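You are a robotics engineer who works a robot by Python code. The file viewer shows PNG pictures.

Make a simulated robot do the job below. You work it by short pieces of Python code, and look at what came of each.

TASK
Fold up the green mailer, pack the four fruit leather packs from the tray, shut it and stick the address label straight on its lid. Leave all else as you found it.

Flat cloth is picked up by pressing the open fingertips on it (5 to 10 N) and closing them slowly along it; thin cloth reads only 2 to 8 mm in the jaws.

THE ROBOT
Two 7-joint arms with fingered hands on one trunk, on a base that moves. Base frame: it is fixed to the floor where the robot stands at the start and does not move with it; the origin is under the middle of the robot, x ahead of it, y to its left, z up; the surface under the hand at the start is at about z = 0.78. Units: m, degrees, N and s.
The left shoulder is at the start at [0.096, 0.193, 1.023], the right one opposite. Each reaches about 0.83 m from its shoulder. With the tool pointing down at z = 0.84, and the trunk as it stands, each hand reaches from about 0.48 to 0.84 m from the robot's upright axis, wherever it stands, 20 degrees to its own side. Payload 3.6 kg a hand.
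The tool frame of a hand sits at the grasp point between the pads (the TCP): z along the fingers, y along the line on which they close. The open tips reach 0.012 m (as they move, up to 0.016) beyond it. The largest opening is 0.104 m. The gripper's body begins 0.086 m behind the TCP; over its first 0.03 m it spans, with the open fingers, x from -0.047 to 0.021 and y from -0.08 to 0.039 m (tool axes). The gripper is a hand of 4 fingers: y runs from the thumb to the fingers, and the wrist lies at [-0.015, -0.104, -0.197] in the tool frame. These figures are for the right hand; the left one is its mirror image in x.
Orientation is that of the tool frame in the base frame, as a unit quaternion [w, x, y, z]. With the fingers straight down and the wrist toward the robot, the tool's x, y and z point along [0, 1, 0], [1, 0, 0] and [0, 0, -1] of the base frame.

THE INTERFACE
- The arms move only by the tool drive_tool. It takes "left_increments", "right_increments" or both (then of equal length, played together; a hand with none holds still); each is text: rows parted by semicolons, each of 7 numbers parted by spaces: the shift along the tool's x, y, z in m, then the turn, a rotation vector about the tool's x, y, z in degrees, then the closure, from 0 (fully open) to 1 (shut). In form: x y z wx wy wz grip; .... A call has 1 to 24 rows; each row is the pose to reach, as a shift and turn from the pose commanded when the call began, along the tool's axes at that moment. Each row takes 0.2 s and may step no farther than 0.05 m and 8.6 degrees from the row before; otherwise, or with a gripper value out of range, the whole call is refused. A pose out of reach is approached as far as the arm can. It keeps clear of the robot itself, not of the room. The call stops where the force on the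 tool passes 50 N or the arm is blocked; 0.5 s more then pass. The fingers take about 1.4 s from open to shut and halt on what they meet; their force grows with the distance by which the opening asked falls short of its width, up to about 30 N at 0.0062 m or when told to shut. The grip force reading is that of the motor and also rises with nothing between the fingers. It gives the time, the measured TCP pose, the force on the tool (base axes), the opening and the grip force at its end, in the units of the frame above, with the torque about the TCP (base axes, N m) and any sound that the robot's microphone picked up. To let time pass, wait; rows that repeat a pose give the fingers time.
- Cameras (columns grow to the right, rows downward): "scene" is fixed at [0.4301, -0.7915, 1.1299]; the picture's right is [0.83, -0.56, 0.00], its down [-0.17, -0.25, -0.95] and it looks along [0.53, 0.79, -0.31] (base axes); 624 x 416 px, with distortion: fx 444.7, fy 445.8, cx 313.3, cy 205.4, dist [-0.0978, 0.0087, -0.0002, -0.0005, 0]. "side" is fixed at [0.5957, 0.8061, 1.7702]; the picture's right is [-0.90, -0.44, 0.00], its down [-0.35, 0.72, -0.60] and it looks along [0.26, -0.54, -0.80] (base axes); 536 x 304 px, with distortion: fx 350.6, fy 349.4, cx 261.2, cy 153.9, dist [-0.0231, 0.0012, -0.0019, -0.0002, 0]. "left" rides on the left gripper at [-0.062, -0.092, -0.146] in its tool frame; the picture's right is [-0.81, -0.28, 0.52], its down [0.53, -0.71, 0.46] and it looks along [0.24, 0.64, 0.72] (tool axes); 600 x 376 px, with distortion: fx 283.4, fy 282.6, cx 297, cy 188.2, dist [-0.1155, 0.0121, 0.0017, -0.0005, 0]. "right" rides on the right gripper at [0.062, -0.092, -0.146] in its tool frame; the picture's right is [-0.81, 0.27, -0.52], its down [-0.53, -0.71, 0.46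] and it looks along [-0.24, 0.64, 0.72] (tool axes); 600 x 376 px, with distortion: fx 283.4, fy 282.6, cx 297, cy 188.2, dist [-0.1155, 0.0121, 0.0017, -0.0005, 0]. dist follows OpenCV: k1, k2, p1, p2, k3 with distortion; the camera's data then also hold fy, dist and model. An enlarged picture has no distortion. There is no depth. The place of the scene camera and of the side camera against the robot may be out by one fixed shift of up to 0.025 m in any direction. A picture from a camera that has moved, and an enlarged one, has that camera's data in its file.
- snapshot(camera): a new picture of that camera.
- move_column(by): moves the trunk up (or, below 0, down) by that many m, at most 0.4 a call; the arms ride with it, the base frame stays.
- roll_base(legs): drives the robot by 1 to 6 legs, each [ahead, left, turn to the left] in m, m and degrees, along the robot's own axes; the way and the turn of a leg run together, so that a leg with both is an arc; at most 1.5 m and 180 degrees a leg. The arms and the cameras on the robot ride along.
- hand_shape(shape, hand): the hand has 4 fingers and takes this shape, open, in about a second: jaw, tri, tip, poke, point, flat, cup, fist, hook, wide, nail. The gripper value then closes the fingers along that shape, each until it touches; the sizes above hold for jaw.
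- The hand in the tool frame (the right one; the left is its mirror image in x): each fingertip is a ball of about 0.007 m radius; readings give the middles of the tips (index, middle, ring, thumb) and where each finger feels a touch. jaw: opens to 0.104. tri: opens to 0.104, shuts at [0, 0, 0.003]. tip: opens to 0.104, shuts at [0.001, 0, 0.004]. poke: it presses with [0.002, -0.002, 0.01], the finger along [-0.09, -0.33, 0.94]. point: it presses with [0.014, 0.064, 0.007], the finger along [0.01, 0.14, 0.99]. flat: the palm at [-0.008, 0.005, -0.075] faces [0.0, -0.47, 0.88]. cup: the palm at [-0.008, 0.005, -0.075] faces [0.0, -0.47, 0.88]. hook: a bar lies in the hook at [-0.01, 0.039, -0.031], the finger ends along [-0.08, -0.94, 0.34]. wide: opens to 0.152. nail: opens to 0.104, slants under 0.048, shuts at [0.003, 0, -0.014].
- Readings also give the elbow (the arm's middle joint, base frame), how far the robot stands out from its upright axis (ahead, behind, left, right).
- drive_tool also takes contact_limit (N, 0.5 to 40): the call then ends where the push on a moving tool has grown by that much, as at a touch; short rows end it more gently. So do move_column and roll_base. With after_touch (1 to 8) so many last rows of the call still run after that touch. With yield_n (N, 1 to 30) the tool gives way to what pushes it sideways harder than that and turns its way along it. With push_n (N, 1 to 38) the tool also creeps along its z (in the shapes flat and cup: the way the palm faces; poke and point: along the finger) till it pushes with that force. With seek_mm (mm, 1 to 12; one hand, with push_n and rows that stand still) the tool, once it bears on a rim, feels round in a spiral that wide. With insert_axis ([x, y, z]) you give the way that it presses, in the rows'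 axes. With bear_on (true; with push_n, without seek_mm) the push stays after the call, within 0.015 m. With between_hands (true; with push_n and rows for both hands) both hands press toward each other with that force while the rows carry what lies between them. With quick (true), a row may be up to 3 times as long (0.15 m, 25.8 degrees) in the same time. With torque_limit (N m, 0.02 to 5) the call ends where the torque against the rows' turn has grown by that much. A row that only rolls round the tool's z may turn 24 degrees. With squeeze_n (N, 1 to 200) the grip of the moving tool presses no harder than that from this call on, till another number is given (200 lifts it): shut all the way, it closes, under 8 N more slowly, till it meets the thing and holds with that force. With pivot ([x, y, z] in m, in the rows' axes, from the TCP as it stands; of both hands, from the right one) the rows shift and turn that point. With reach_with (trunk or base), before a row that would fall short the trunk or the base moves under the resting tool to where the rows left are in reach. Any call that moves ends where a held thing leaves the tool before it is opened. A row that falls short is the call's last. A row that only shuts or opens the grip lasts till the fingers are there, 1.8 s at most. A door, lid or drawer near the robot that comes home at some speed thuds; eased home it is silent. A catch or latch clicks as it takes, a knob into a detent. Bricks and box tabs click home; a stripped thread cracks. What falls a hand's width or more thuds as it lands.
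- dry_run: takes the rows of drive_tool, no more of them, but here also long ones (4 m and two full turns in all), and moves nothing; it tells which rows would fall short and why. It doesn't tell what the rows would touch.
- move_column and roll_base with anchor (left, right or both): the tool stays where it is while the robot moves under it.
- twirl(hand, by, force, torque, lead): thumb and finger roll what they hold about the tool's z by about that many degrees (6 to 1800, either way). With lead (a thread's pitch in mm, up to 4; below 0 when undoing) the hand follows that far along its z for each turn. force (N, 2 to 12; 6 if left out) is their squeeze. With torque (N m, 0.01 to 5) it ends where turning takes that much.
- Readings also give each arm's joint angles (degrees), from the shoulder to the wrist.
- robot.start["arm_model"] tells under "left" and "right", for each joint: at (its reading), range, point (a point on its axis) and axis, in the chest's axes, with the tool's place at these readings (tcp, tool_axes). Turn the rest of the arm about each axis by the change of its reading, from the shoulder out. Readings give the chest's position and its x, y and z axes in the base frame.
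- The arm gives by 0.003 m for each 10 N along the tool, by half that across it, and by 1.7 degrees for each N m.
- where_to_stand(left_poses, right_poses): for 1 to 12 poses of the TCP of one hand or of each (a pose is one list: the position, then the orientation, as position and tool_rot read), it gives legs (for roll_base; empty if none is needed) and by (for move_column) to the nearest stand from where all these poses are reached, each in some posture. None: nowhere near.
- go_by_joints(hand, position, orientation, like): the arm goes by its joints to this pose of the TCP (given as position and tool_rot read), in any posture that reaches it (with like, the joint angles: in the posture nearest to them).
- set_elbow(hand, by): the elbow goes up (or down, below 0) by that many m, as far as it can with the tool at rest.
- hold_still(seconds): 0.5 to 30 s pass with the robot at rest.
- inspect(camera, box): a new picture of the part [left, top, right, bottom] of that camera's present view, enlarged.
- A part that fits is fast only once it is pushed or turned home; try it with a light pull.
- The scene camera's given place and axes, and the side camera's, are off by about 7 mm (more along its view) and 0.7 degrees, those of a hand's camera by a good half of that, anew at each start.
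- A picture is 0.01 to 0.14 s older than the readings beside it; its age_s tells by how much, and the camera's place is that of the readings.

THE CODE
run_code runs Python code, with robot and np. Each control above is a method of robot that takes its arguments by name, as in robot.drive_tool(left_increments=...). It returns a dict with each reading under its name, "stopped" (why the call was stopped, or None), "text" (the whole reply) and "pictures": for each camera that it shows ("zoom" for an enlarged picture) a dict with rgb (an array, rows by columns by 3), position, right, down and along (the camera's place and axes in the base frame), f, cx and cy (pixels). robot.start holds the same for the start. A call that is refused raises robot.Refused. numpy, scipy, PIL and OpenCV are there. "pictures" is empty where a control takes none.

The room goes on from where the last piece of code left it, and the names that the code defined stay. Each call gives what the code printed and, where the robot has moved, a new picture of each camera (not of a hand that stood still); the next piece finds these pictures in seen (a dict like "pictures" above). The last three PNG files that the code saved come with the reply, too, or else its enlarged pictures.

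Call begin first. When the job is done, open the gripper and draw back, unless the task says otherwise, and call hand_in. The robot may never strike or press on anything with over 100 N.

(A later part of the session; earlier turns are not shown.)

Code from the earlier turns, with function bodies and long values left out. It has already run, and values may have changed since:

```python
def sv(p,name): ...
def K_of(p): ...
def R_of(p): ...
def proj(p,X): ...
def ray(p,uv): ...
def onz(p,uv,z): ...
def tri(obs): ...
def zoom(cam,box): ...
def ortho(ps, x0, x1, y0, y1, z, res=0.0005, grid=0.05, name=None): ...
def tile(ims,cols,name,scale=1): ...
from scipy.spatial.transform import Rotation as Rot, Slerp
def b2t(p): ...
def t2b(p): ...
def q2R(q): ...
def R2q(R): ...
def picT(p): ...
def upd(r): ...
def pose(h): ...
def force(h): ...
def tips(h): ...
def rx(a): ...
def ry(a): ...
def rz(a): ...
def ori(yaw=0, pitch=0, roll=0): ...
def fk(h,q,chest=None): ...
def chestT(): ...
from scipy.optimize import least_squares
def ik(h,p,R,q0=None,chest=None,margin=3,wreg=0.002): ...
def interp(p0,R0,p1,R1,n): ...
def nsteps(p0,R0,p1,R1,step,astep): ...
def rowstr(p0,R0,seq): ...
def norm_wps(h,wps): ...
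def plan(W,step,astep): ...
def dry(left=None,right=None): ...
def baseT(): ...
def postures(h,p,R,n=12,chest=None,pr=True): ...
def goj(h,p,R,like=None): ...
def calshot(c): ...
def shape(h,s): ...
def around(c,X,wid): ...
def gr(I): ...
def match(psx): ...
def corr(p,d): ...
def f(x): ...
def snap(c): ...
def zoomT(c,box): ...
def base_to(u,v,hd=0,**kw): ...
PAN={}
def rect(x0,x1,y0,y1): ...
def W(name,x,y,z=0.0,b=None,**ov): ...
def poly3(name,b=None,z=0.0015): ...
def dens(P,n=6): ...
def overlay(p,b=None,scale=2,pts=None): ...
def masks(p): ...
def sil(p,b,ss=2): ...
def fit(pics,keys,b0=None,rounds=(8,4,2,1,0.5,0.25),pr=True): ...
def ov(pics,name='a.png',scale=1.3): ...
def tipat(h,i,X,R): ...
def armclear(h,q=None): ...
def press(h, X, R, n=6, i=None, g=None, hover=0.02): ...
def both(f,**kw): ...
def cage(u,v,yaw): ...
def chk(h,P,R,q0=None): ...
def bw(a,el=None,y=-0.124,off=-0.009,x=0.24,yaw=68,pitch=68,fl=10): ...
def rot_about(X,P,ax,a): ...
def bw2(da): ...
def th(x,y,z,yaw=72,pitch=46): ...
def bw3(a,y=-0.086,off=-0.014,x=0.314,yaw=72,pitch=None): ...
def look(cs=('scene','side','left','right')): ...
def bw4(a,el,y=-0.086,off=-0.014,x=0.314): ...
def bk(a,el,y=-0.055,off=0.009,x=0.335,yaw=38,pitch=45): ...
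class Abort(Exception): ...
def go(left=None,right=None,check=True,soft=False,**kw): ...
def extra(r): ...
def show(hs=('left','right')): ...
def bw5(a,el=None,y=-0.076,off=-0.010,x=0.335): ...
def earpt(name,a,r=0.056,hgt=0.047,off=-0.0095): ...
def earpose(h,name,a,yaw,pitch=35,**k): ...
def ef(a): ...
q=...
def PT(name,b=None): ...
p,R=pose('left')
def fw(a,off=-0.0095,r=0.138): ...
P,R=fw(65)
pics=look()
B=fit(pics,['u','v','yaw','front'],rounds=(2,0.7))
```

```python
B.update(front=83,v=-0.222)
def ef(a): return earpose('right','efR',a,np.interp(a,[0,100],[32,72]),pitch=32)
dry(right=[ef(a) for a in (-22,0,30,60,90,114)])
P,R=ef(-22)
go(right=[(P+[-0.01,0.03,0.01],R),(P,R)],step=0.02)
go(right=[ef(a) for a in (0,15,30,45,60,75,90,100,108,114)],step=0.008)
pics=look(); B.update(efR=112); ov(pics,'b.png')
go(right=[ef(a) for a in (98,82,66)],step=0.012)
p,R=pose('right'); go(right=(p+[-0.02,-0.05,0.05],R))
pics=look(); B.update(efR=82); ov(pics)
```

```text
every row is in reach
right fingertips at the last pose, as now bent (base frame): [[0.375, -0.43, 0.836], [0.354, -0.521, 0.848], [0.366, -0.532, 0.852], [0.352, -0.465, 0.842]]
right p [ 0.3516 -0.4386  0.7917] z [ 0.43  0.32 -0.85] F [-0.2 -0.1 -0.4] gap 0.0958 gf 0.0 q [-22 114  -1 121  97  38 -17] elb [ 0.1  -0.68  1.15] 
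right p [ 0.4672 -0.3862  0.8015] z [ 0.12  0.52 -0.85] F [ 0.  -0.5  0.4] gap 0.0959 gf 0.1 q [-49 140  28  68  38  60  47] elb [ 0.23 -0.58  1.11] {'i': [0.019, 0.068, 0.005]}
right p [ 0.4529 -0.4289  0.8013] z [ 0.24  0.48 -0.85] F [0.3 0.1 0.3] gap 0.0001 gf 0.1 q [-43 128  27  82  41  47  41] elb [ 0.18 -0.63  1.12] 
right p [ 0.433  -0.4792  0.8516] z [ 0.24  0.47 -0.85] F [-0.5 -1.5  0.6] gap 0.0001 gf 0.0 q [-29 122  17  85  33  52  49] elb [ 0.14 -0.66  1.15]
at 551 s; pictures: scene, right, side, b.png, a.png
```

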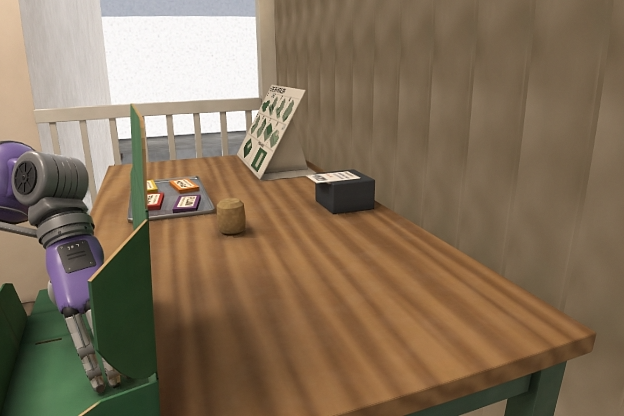

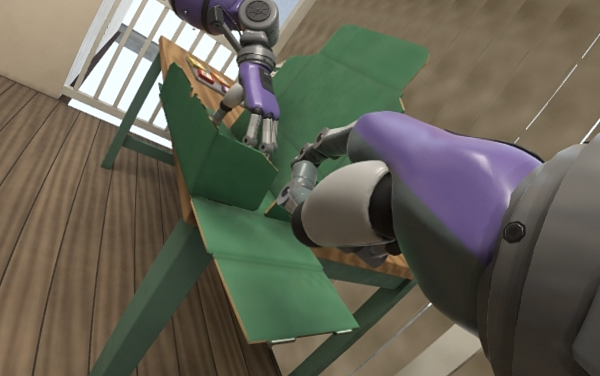

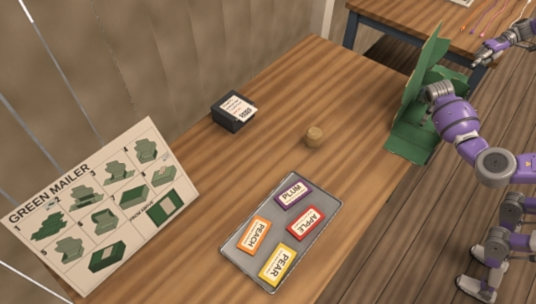

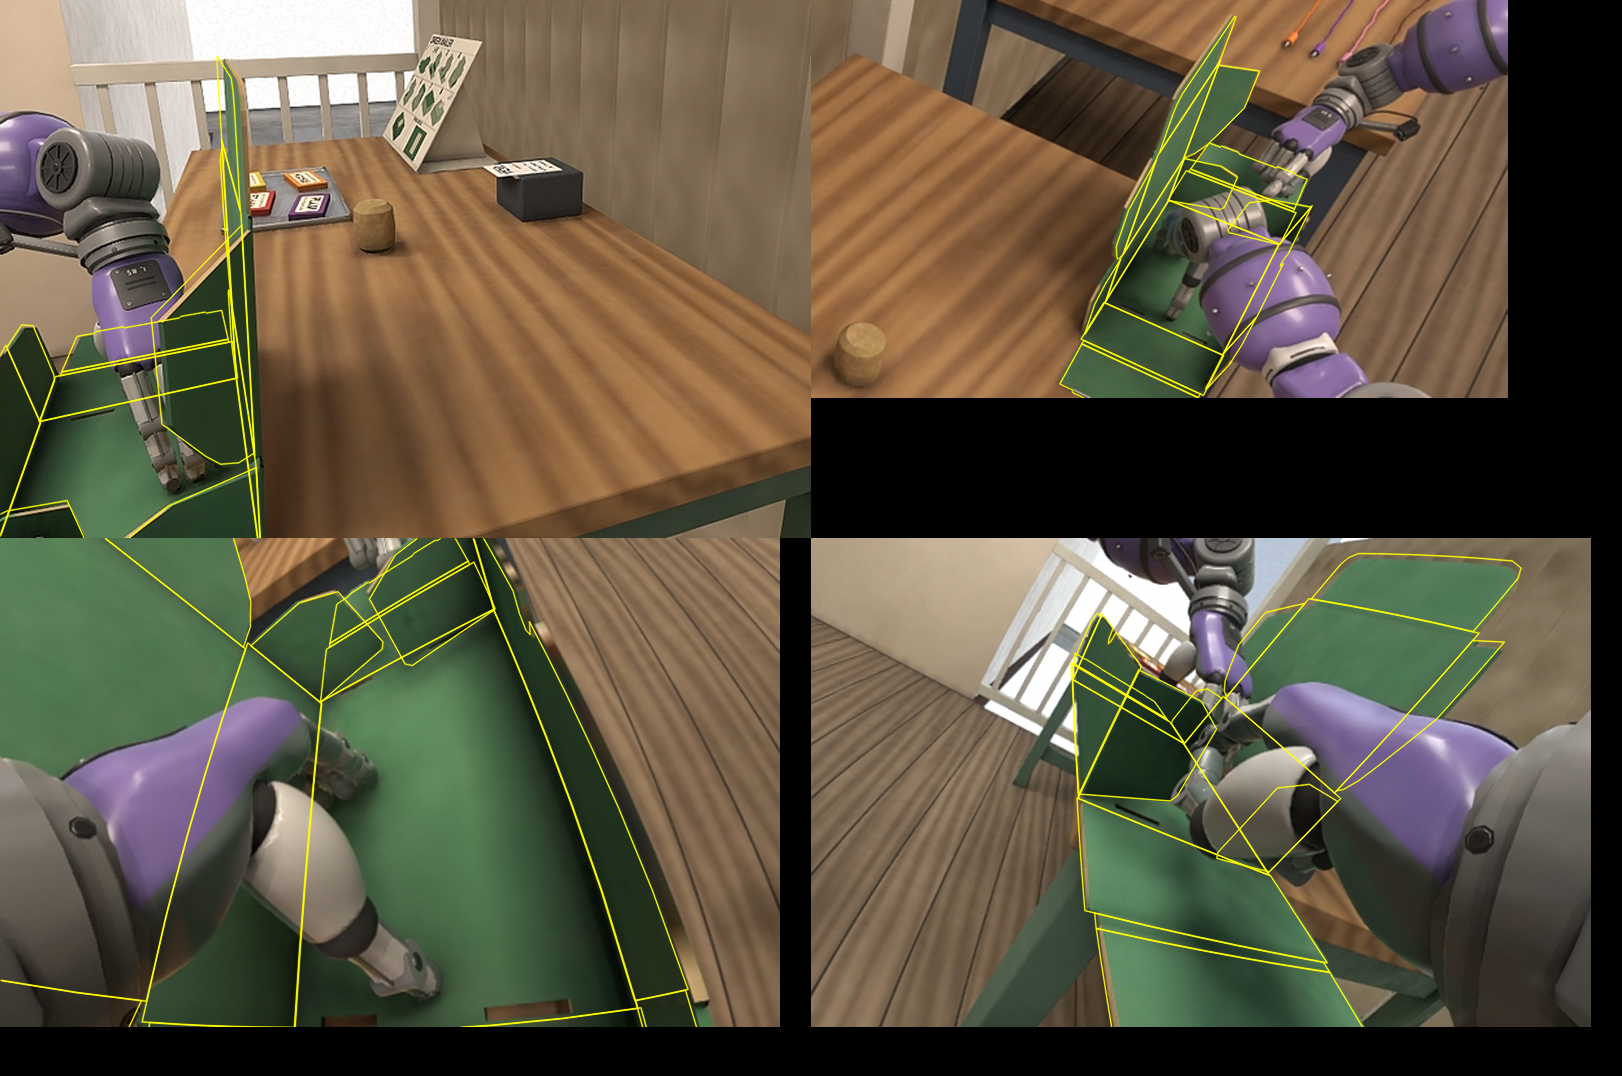

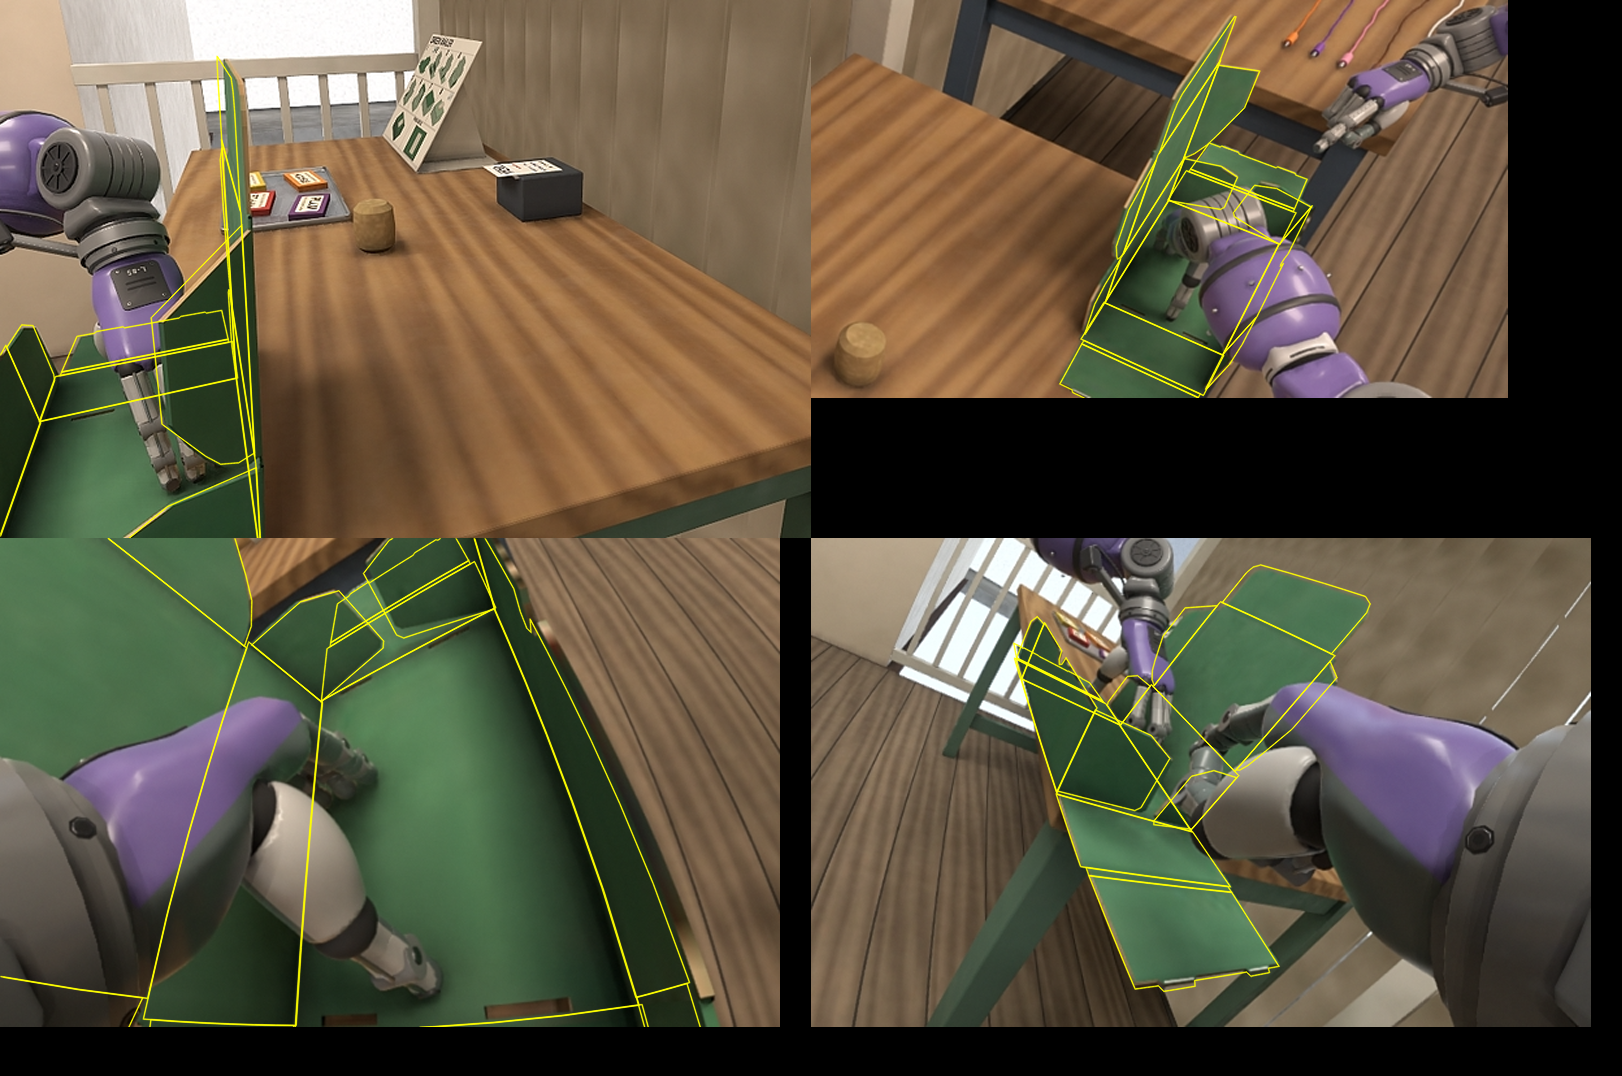

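```python
go(right=([0.47,-0.53,0.90],ori(62,30)))
z1=around('right',W('base',-0.05,-0.13,0.04),200); z2=zoomT('left',[200,0,440,150]); z3=zoomT('left',[360,225,600,376]); z4=zoomT('scene',[0,260,170,373])
ov([z1,z2,z3,z4],scale=1.5)
tile([z1,z2,z3,z4],2,'b.png',1.5)
```

```text
right p [ 0.4697 -0.5293  0.8999] z [ 0.23  0.44 -0.87] F [-0.5  0.1  0. ] gap 0.0001 gf 0.0 q [-27 126  15  70  31  62  61] elb [ 0.16 -0.64  1.17]
at 555 s; pictures: scene, right, side, a.png, b.png
```

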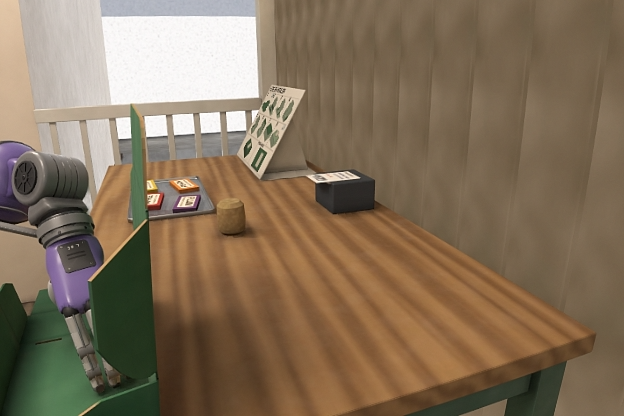

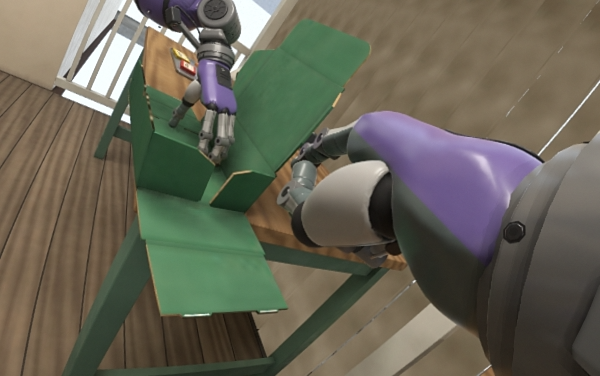

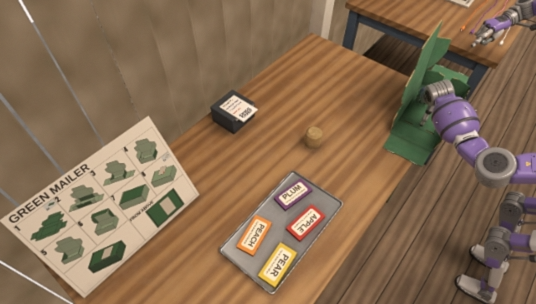

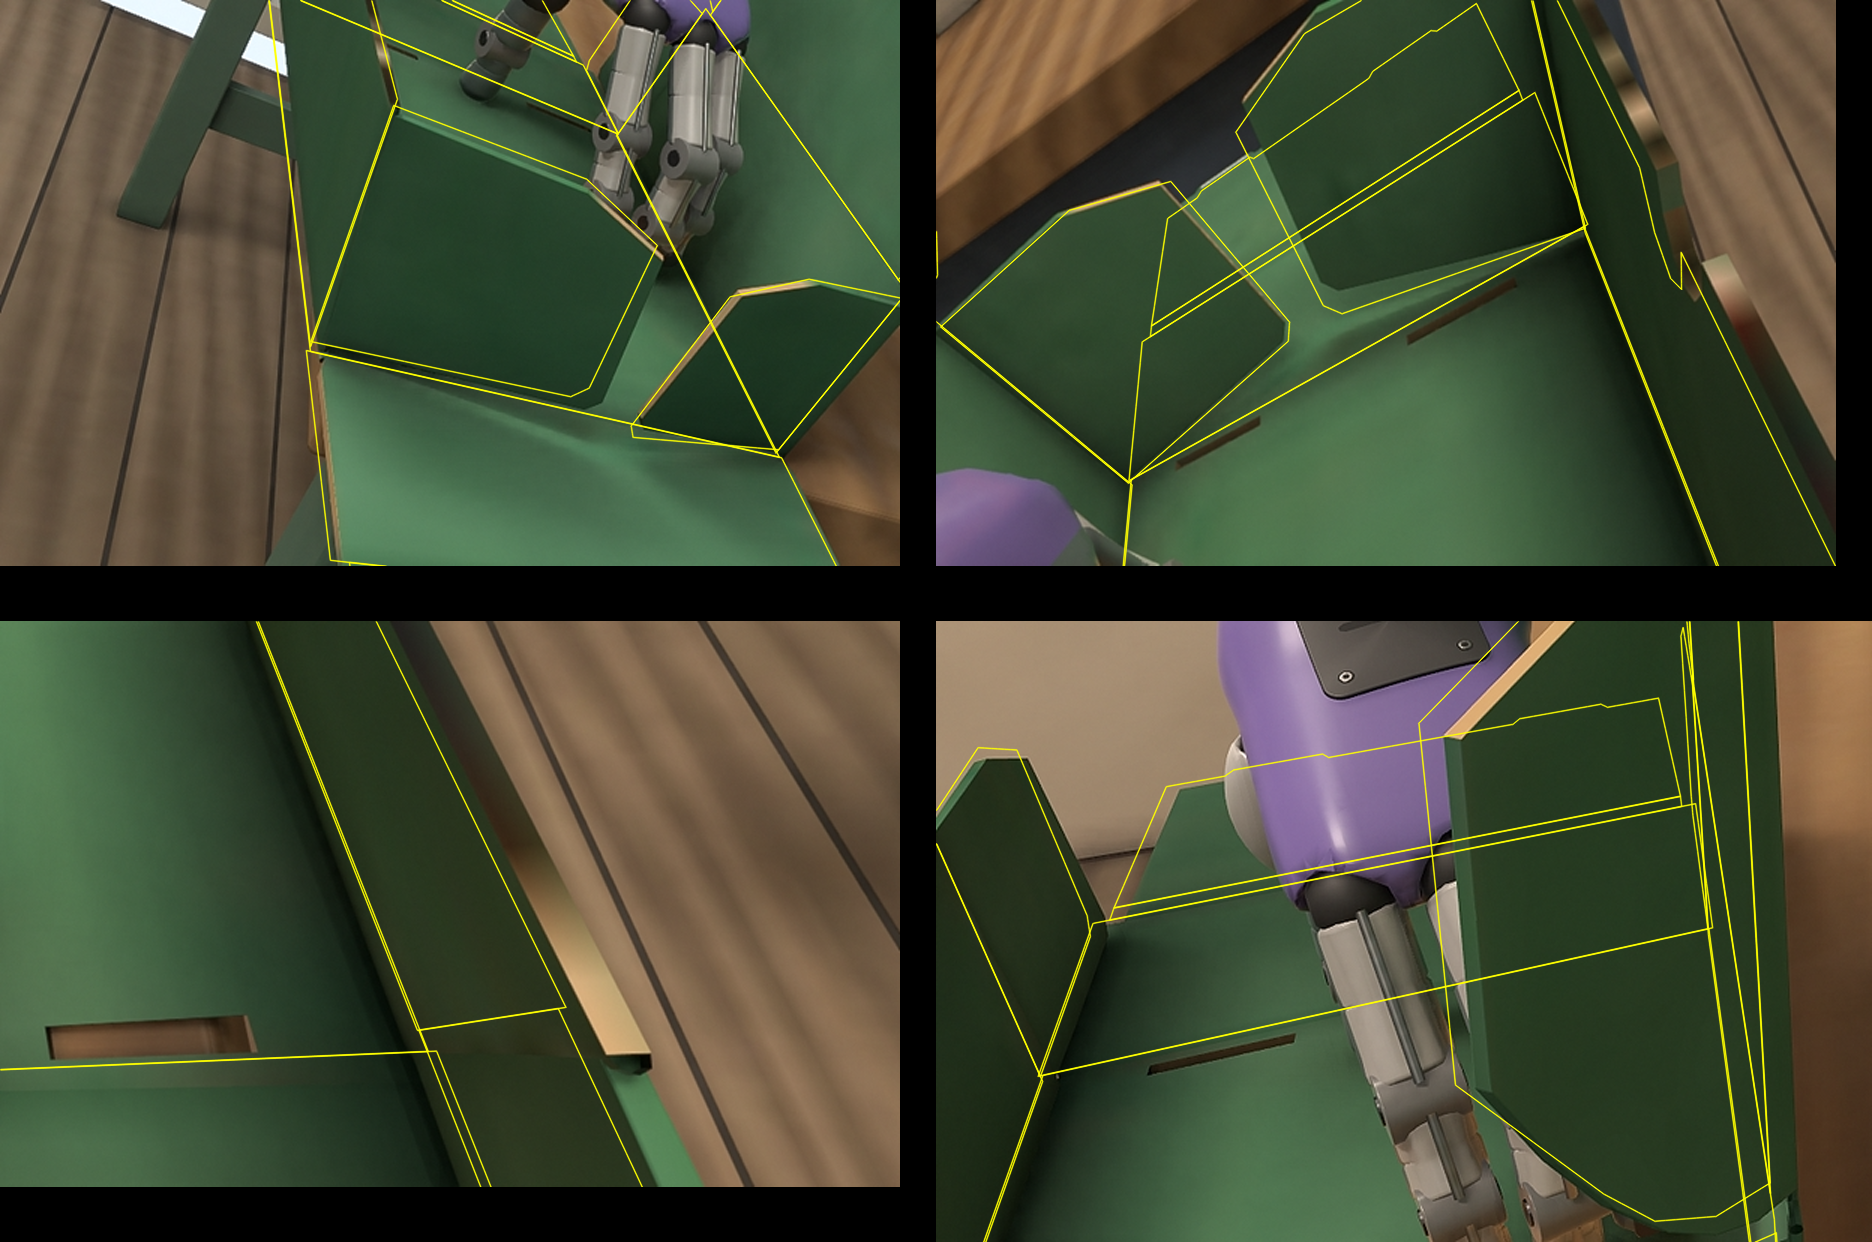

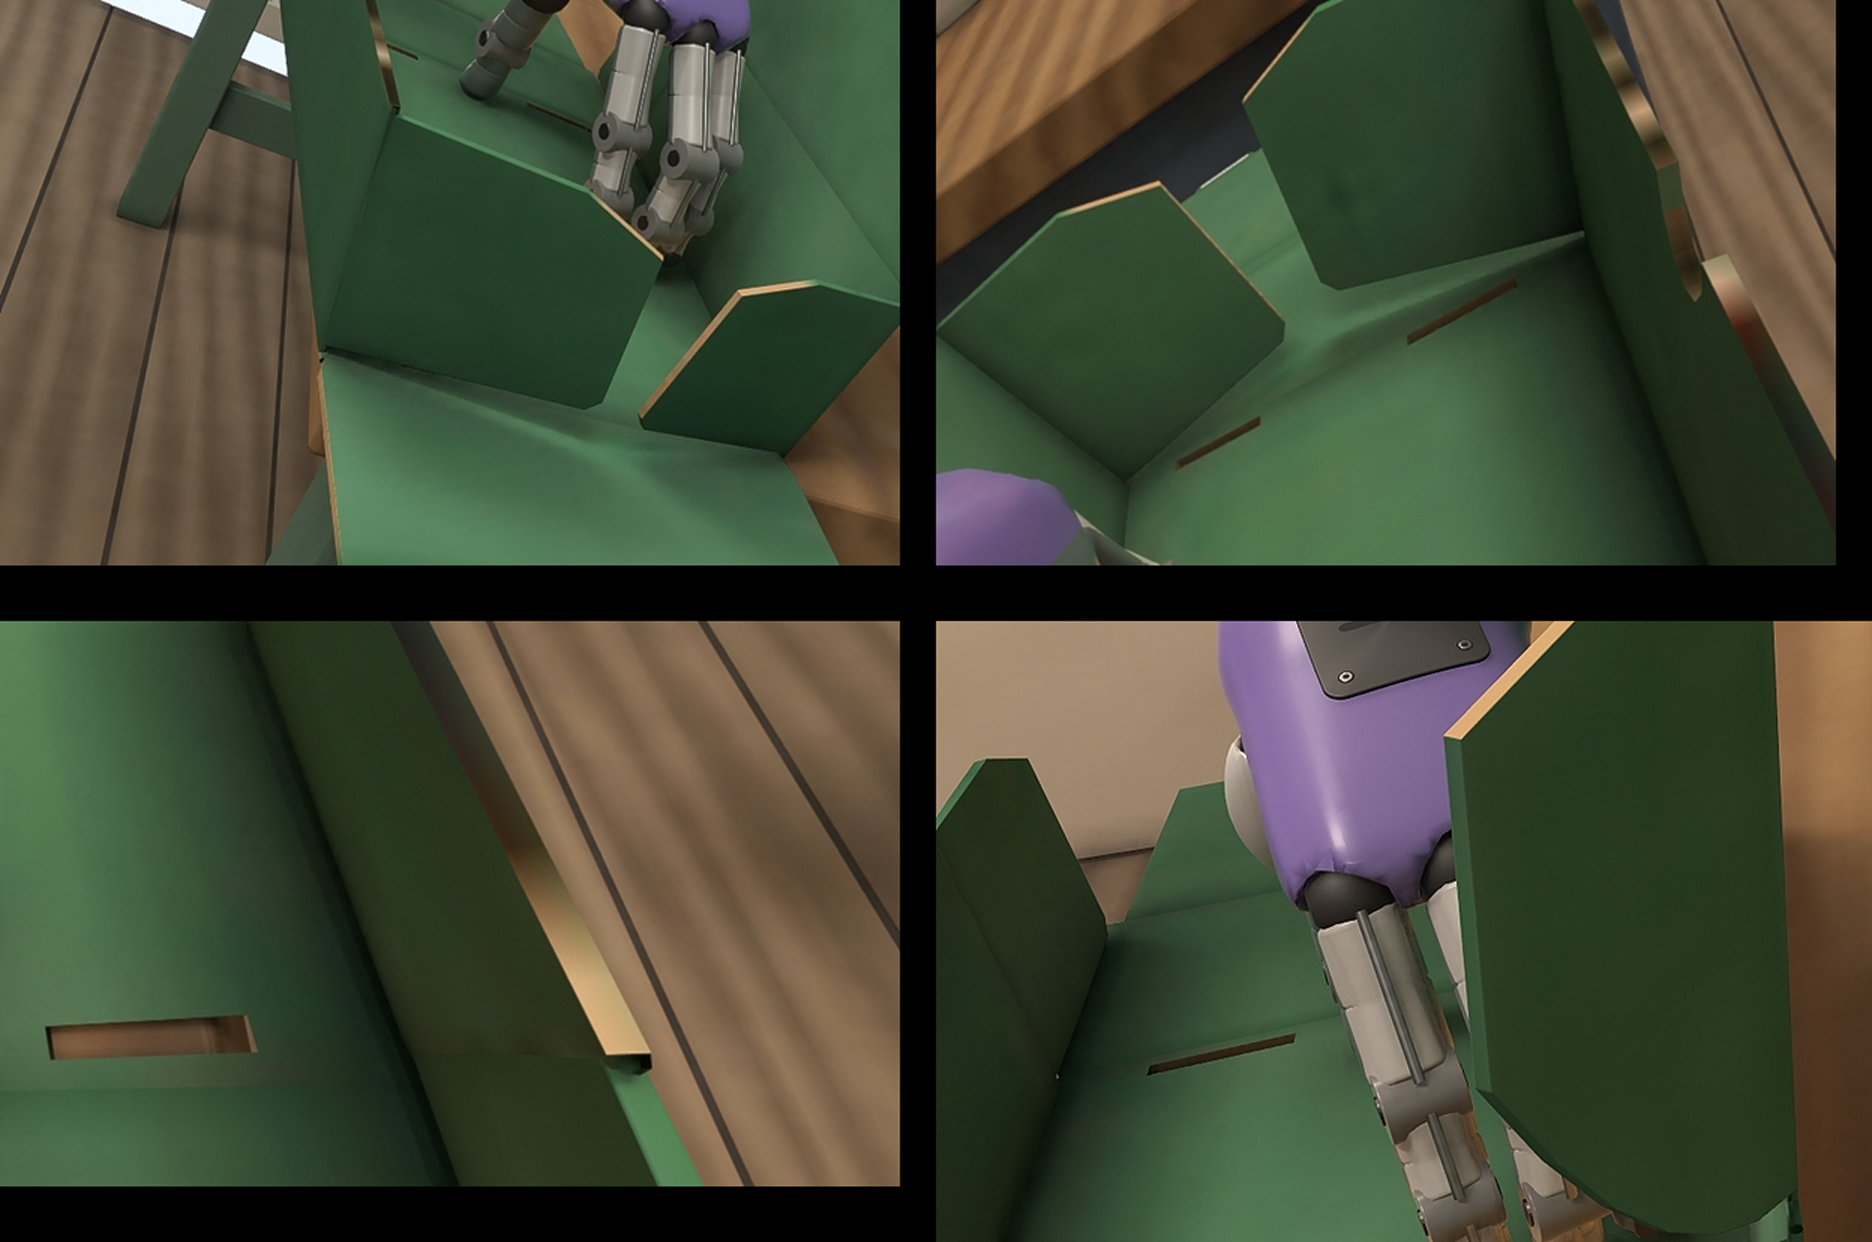

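```python
def pfit(obs,keys,b0=None):
    b=dict(B if b0 is None else b0); sc=np.array([0.001 if k in 'uv' else 1 for k in keys])
    def f(x):
        bb=dict(b,**dict(zip(keys,x))); e=[]
        for p,n,xyz,uv in obs:
            X=W(n,*xyz,b=bb); d=np.linalg.norm(X-p['position'])
            e+=list((proj(p,X)[0]-np.array(uv))/p['f']*d*1000)
        return np.array(e)
    s=least_squares(f,[b[k] for k in keys],x_scale=sc,loss='soft_l1'); b.update(zip(keys,map(float,s.x)))
    print({k:round(b[k],4 if k in 'uv' else 1) for k in keys},'res mm',np.round(np.hypot(*f(s.x).reshape(-1,2).T),1)); return b
def T(x,y,ox=0,oy=0,s=1.5): return ((x-ox)/s-0.17,(y-oy)/s-0.17)
o=-0.0015;i_=0.0015
obs=[(z1,'efR',(-0.153,-0.1185,o),T(400,117)),(z1,'efR',(-0.150,-0.167,o),T(593,194)),(z1,'efR',(-0.137,-0.192,o),T(663,259)),(z1,'efR',(-0.084,-0.192,o),T(602,403)),
(z1,'ebR',(0.137,-0.192,o),T(742,295)),(z1,'ebR',(0.150,-0.167,o),T(818,286)),(z1,'ebR',(0.084,-0.192,o),T(644,419)),
(z2,'efR',(-0.137,-0.192,i_),T(1247,103,936)),(z2,'efR',(-0.084,-0.192,i_),T(1321,282,936)),(z2,'ebR',(0.137,-0.192,i_),T(1159,186,936)),(z2,'ebR',(0.150,-0.167,i_),T(1060,218,936)),(z2,'ebR',(0.084,-0.192,i_),T(1284,323,936)),
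(z2,'base',(-0.0415,-0.1147,i_),T(1462,312,936)),(z2,'base',(0.0415,-0.1147,i_),T(1218,443,936)),
(z3,'base',(-0.0415,0.1147,i_),T(151,1036,0,621)),(z3,'front',(-0.155,0.1185,i_),T(608,1054,0,621)),
(z4,'base',(-0.0415,0.1147,i_),T(1222,1054,936,621)),(z4,'efL',(-0.137,0.192,i_),T(1027,759,936,621))]
B=pfit(obs,['u','v','yaw','front','back','efR','ebR','efL'])
```

```text
{'u': 0.489, 'v': -0.2201, 'yaw': 4.7, 'front': 81.5, 'back': 84.8, 'efR': 73.9, 'ebR': 75.7, 'efL': 2.2} res mm [4.8 3.1 1.2 2.9 0.4 1.7 2.1 1.9 0.4 0.1 0.8 0.7 1.7 2.  1.6 2.2 3.7 4.8]
at 555 s; pictures: none, as the robot has not moved
```

```python
B['efL']=0
p,R=pose('left'); go(left=(p+[0,0,0.012],R),quiet=True,soft=True)
go(left=[(p+[-0.01,0.01,0.12],R),([0.42,0.04,0.95],ori(-50,20))],right=([0.42,-0.50,0.98],ori(55,20)))
shape('left','point'); shape('right','jaw')
goj('right',[0.42,-0.47,0.99],ori(55,12),[85,55,-55,110,90,-60,-20])
base_to(-0.02,-0.15,0,anchor='both')
RH=rz(B['yaw'])@ori(68,1.5)
go(right=[(W('base',0.0,-0.10,0.17),RH),(W('base',0.0,-0.03,0.15),RH),(W('base',0.0,-0.03,0.06),RH)])
pics=look(); B=fit(pics,['u','v','yaw'],rounds=(1,0.5)); ov(pics)
press('right',W('base',0.0,-0.03,0.0135),RH,n=18)
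```

```text
left p [0.4209 0.0404 0.9504] z [ 0.22 -0.26 -0.94] F [ 0.1  0.4 -1.3] gap 0.0958 gf 0.1 q [ 76  74 -35 109 105 -50 -28] elb [0.06 0.29 1.04] 
right p [ 0.4187 -0.4987  0.9803] z [ 0.19  0.28 -0.94] F [-0.1 -0.   0.3] gap 0.0001 gf 0.0 q [ 10 130  -6  98  24  43  75] elb [ 0.08 -0.63  1.27] 
[]
right p [ 0.4211 -0.4696  0.9894] z [ 0.12  0.17 -0.98] F [ 0.1 -0.5  0.4] gap 0.103 gf 0.0 q [ 88  70 -36 101 106 -70 -30] elb [ 0.1  -0.68  1.05] 
base [-0.0195 -0.1493 -0.1   ] None []
right p [ 0.4888 -0.2496  0.8401] z [ 0.    0.03 -1.  ] F [ 0.2 -0.   1.1] gap 0.103 gf 0.0 q [ 86  45 -51 104  84 -70 -26] elb [ 0.26 -0.55  0.97] 
fit {'u': 0.4925, 'v': -0.2231, 'yaw': 4.7} 9686
   STOPPED stopped in row 10 (right hand): the force on the tool changed by as much as was asked; the commanded pose now lies on the row's line, as far along as the tool got
right p [ 0.497  -0.2511  0.7916] z [ 0.02  0.04 -1.  ] F [-2.1 -1.9 17.7] gap 0.0983 gf 0.1 q [ 81  44 -54 100  82 -64 -31] elb [ 0.25 -0.54  0.95] {'m': [-0.008, 0.062, 0.011], 't': [0.0, -0.061, 0.006]}
at 580 s; pictures: scene, right, left, side, a.png
```

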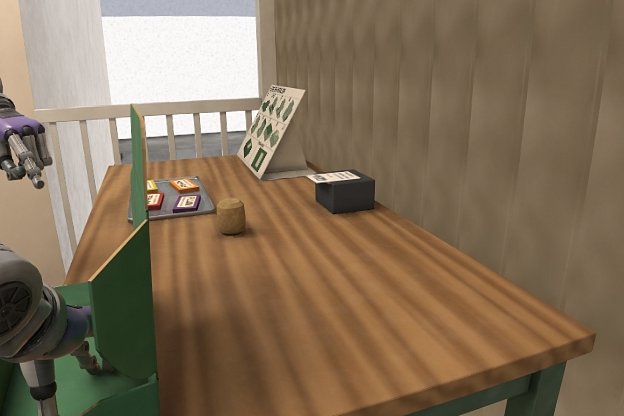

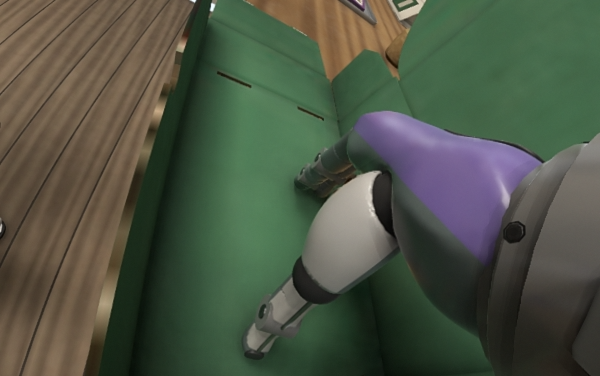

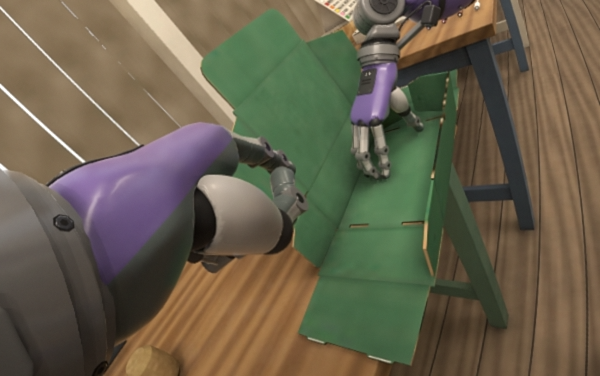

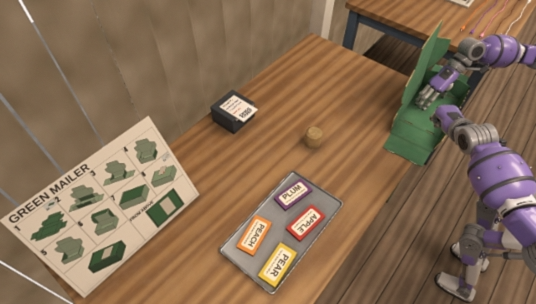

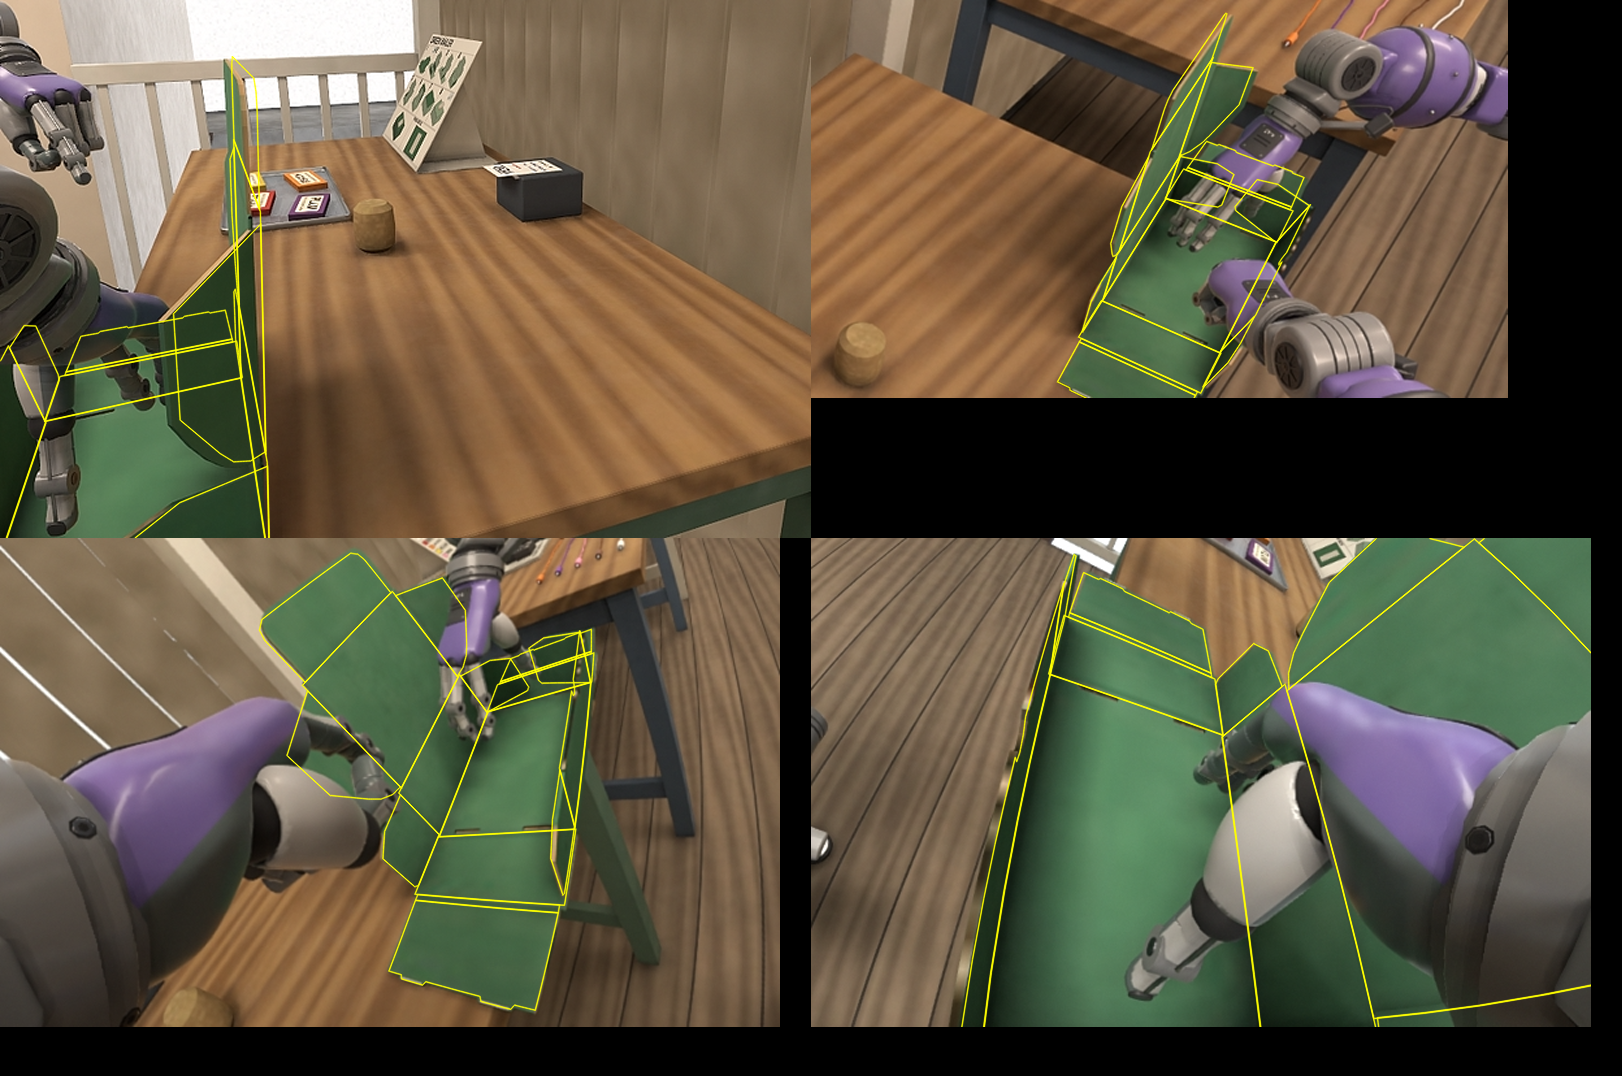

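```python
B.update(u=0.491,v=-0.222)
def eb(a): return earpose('left','ebL',a,-76)
P,R=eb(-14)
go(left=[([0.50,0.08,0.93],ori(-68,35)),(P+[0.0,0.05,0.06],R),(P+[0,0.04,0],R),(P,R)],step=0.02); print(armclear('left'))
go(left=[eb(a) for a in (0,15,30,45,60,75,90,100,108,114)],step=0.008)
pics=look(); B.update(ebL=112); ov(pics,'b.png')
go(left=[eb(a) for a in (98,82,66)],step=0.012)
p,R=pose('left'); go(left=(p+[-0.02,0.05,0.07],R))
def efl(a): return earpose('left','efL',a,-np.interp(a,[0,100],[40,72]),pitch=32)
P,R=efl(-22)
go(left=[(P+[0.0,0.05,0.09],R),(P+[0,0.02,0.02],R),(P,R)],step=0.02)
go(left=[efl(a) for a in (0,15,30,45,60,75,90,100,108,114)],step=0.008)
go(left=[efl(a) for a in (98,82,66)],step=0.012)
p,R=pose('left'); go(left=(p+[-0.0,0.06,0.06],R))
pics=look(); B.update(ebL=78,efL=76); ov(pics)
```

```text
left p [0.5814 0.0079 0.7898] z [ 0.18 -0.55 -0.82] F [0.8 0.7 0.3] gap 0.0002 gf 0.1 q [ 75  40 -40  64 125 -62 -84] elb [0.25 0.23 0.93] 
{'elbow': ([0.25, 0.23], 0.091), 'fore': ([0.4, 0.23], 0.049), 'wrist': ([0.53, 0.2], 0.055), 'w2': ([0.55, 0.15], 0.043), 'cam': ([0.47, 0.14], 0.05)}
left p [ 0.5045 -0.0611  0.797 ] z [ 0.18 -0.54 -0.82] F [-0.8  1.3 -0.1] gap 0.0002 gf 0.0 q [ 64  47 -43  94 118 -44 -70] elb [0.2  0.26 0.92] {'i': [-0.01, 0.069, 0.005]}
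left p [ 0.5113 -0.0136  0.7953] z [ 0.18 -0.54 -0.82] F [0.2 1.2 0.1] gap 0.0959 gf 0.1 q [ 64  50 -40  89 124 -50 -77] elb [0.19 0.27 0.92] 
left p [0.49   0.0357 0.8676] z [ 0.18 -0.54 -0.82] F [ 0.1  0.1 -0.6] gap 0.0959 gf 0.1 q [ 63  61 -34  96 131 -53 -73] elb [0.17 0.31 0.97] 
Traceback (most recent call last):
  File "code62", line 12, in <module>
    go(left=[(P+[0.0,0.05,0.09],R),(P+[0,0.02,0.02],R),(P,R)],step=0.02)
    ~~^^^^^^^^^^^^^^^^^^^^^^^^^^^^^^^^^^^^^^^^^^^^^^^^^^^^^^^^^^^^^^^^^^
  File "code53", line 10, in go
    if 'every row is in reach' not in r['text']: raise Abort(r['text'][:600])
                                                 ^^^^^^^^^^^^^^^^^^^^^^^^^^^^
Abort: left hand would fall short: row 1, 2, 3 (row 1: joint 4 at its end (1 is at the shoulder); short by 0.035 m and 7.0 degrees; the last pose is in reach with the trunk moved by 0.05 m; with reach_with the robot looks for a place from which the rows are in reach)
left fingertips at the last pose, as now bent (base frame): [[0.337, -0.15, 0.822], [0.296, -0.067, 0.833], [0.305, -0.054, 0.836], [0.307, -0.121, 0.828]]
at 594 s; pictures: scene, right, left, side, b.png
```

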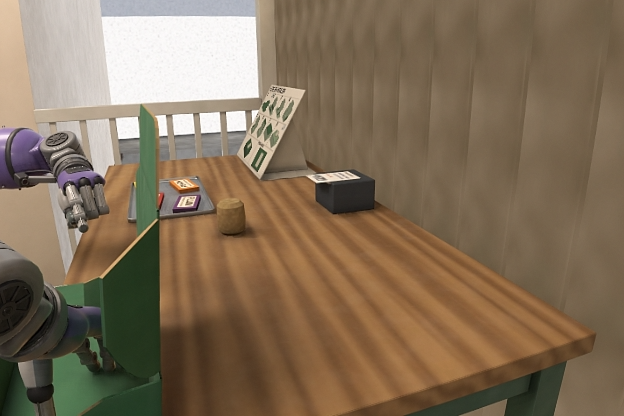

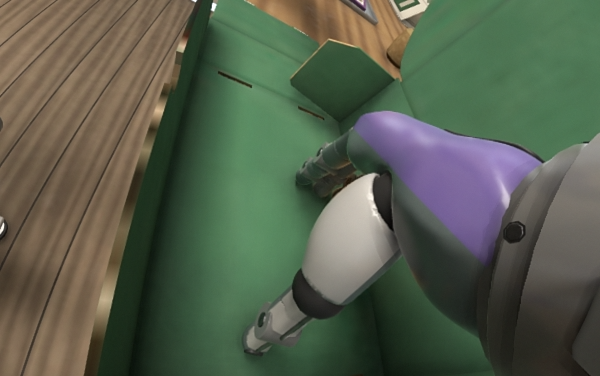

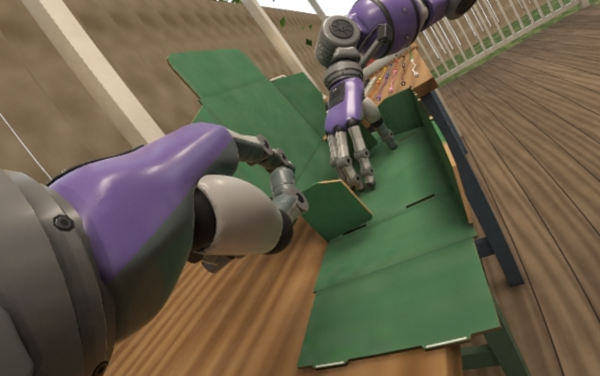

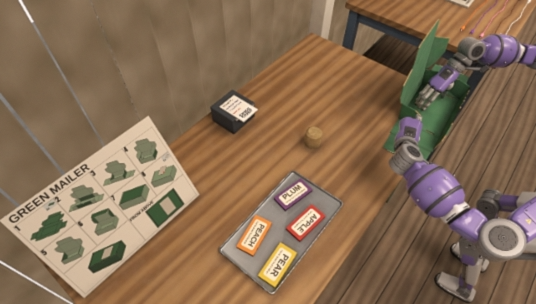

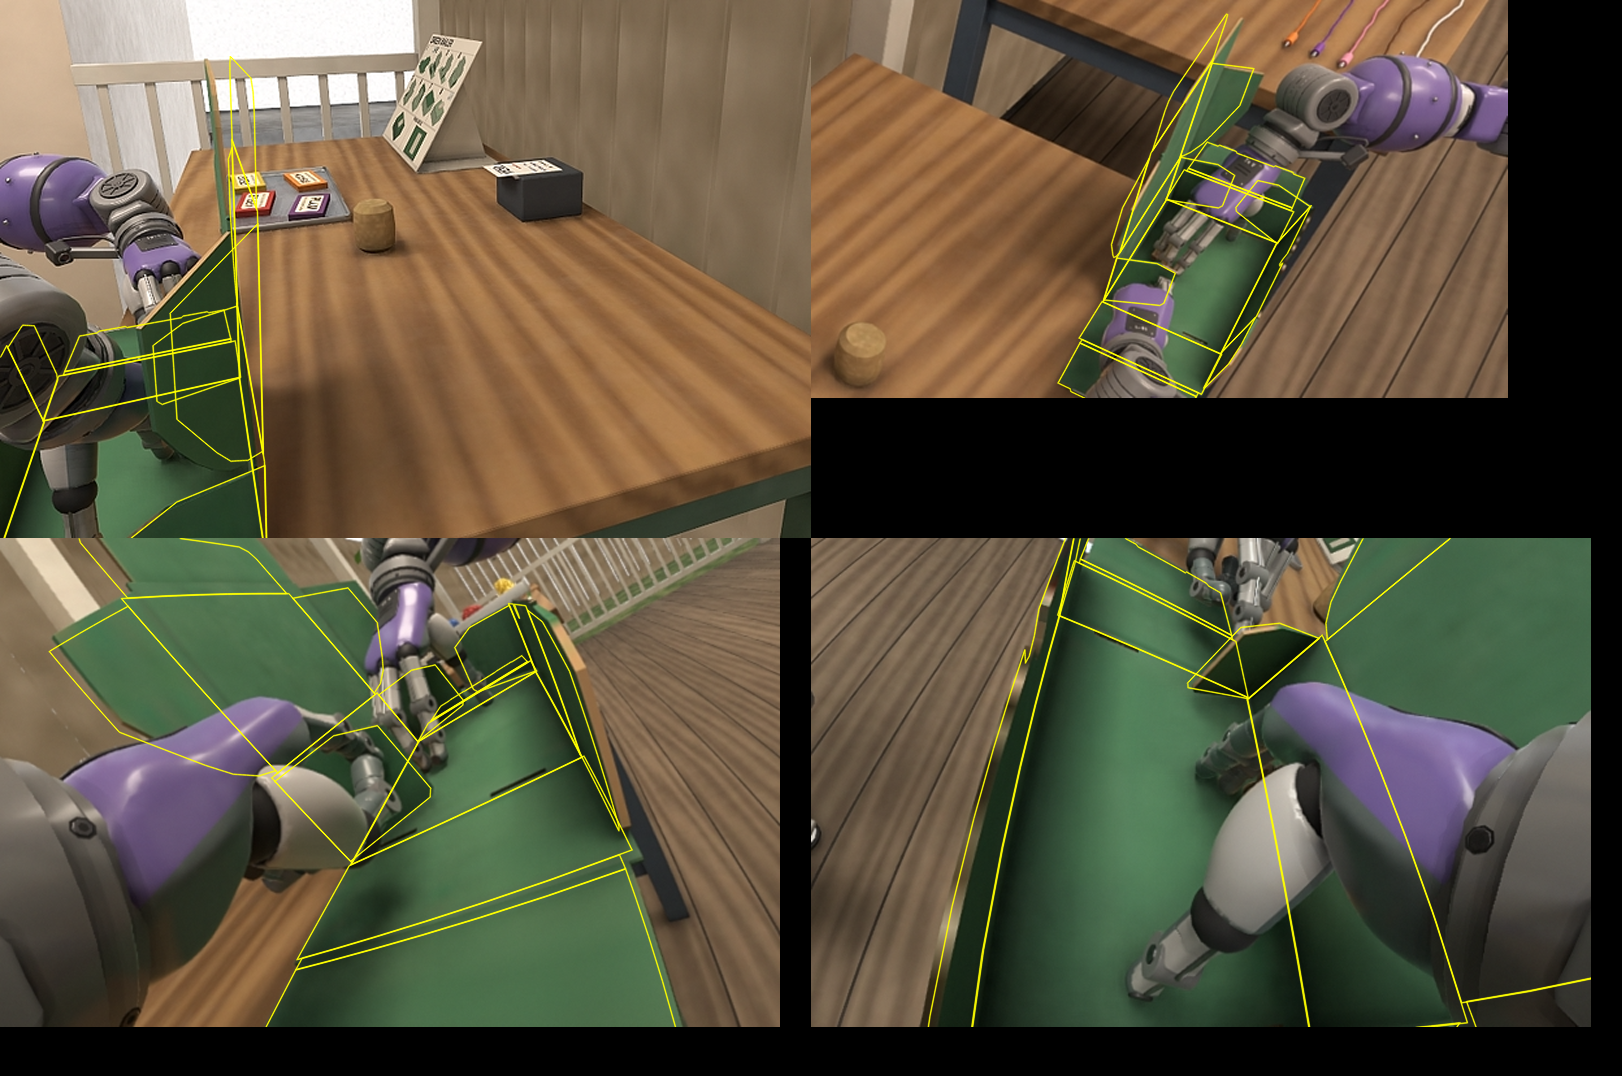

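```python
p,R=pose('right'); go(right=(p+[0,0,0.012],R),quiet=True,soft=True)
base_to(-0.17,-0.16,0,anchor='both')
pics=look(); B.update(ebL=80); B=fit(pics,['u','v','yaw','back'],rounds=(1,0.5))
press('right',W('base',0.0,-0.03,0.0135),RH,n=18,hover=0.012)
P,R=efl(-22)
go(left=[(P+[0.0,0.05,0.09],R),(P+[0,0.02,0.02],R),(P,R)],step=0.02)
go(left=[efl(a) for a in (0,15,30,45,60,75,90,100,108,114)],step=0.008)
go(left=[efl(a) for a in (98,82,66)],step=0.012)
p,R=pose('left'); go(left=(p+[-0.0,0.06,0.06],R))
pics=look(); B.update(efL=76); ov(pics)
```

```text
base [-0.1689 -0.1638 -0.4   ] None []
fit {'u': 0.494, 'v': -0.2225, 'yaw': 5.1, 'back': 85.5} 5914
   STOPPED stopped in row 7 (right hand): the force on the tool changed by as much as was asked; the commanded pose now lies on the row's line, as far along as the tool got
right p [ 0.4957 -0.2531  0.7909] z [ 0.01  0.03 -1.  ] F [-4.3 -4.2 19.4] gap 0.0945 gf 0.1 q [ 98  18 -52  44  85 -71 -60] elb [ 0.19 -0.42  0.99] {'m': [-0.009, 0.064, 0.011], 't': [0.003, -0.066, 0.007]}
left p [ 0.3297 -0.0248  0.7904] z [ 0.43 -0.31 -0.85] F [ 0.3 -0.2  0.2] gap 0.0959 gf 0.1 q [ 42  58 -35 122  25 -22  28] elb [-0.04  0.29  0.92] 
left p [ 0.4456 -0.0657  0.8042] z [ 0.21 -0.49 -0.85] F [-0.1 -0.3  1.1] gap 0.0959 gf 0.1 q [ 122   39 -127   73   27   35   57] elb [0.17 0.21 1.08] {'i': [-0.018, 0.069, 0.005]}
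left p [ 0.4227 -0.0226  0.8022] z [ 0.3  -0.44 -0.85] F [-1.1  0.3  0.8] gap 0.0001 gf 0.1 q [ 119   52 -120   88   29   21   51] elb [0.12 0.27 1.07] 
left p [0.4225 0.0356 0.8614] z [ 0.3  -0.44 -0.85] F [0.5 0.5 0.5] gap 0.0957 gf 0.0 q [ 133   59 -128   89   17   28   66] elb [0.09 0.29 1.11]
at 622 s; pictures: scene, left, side, a.png
```

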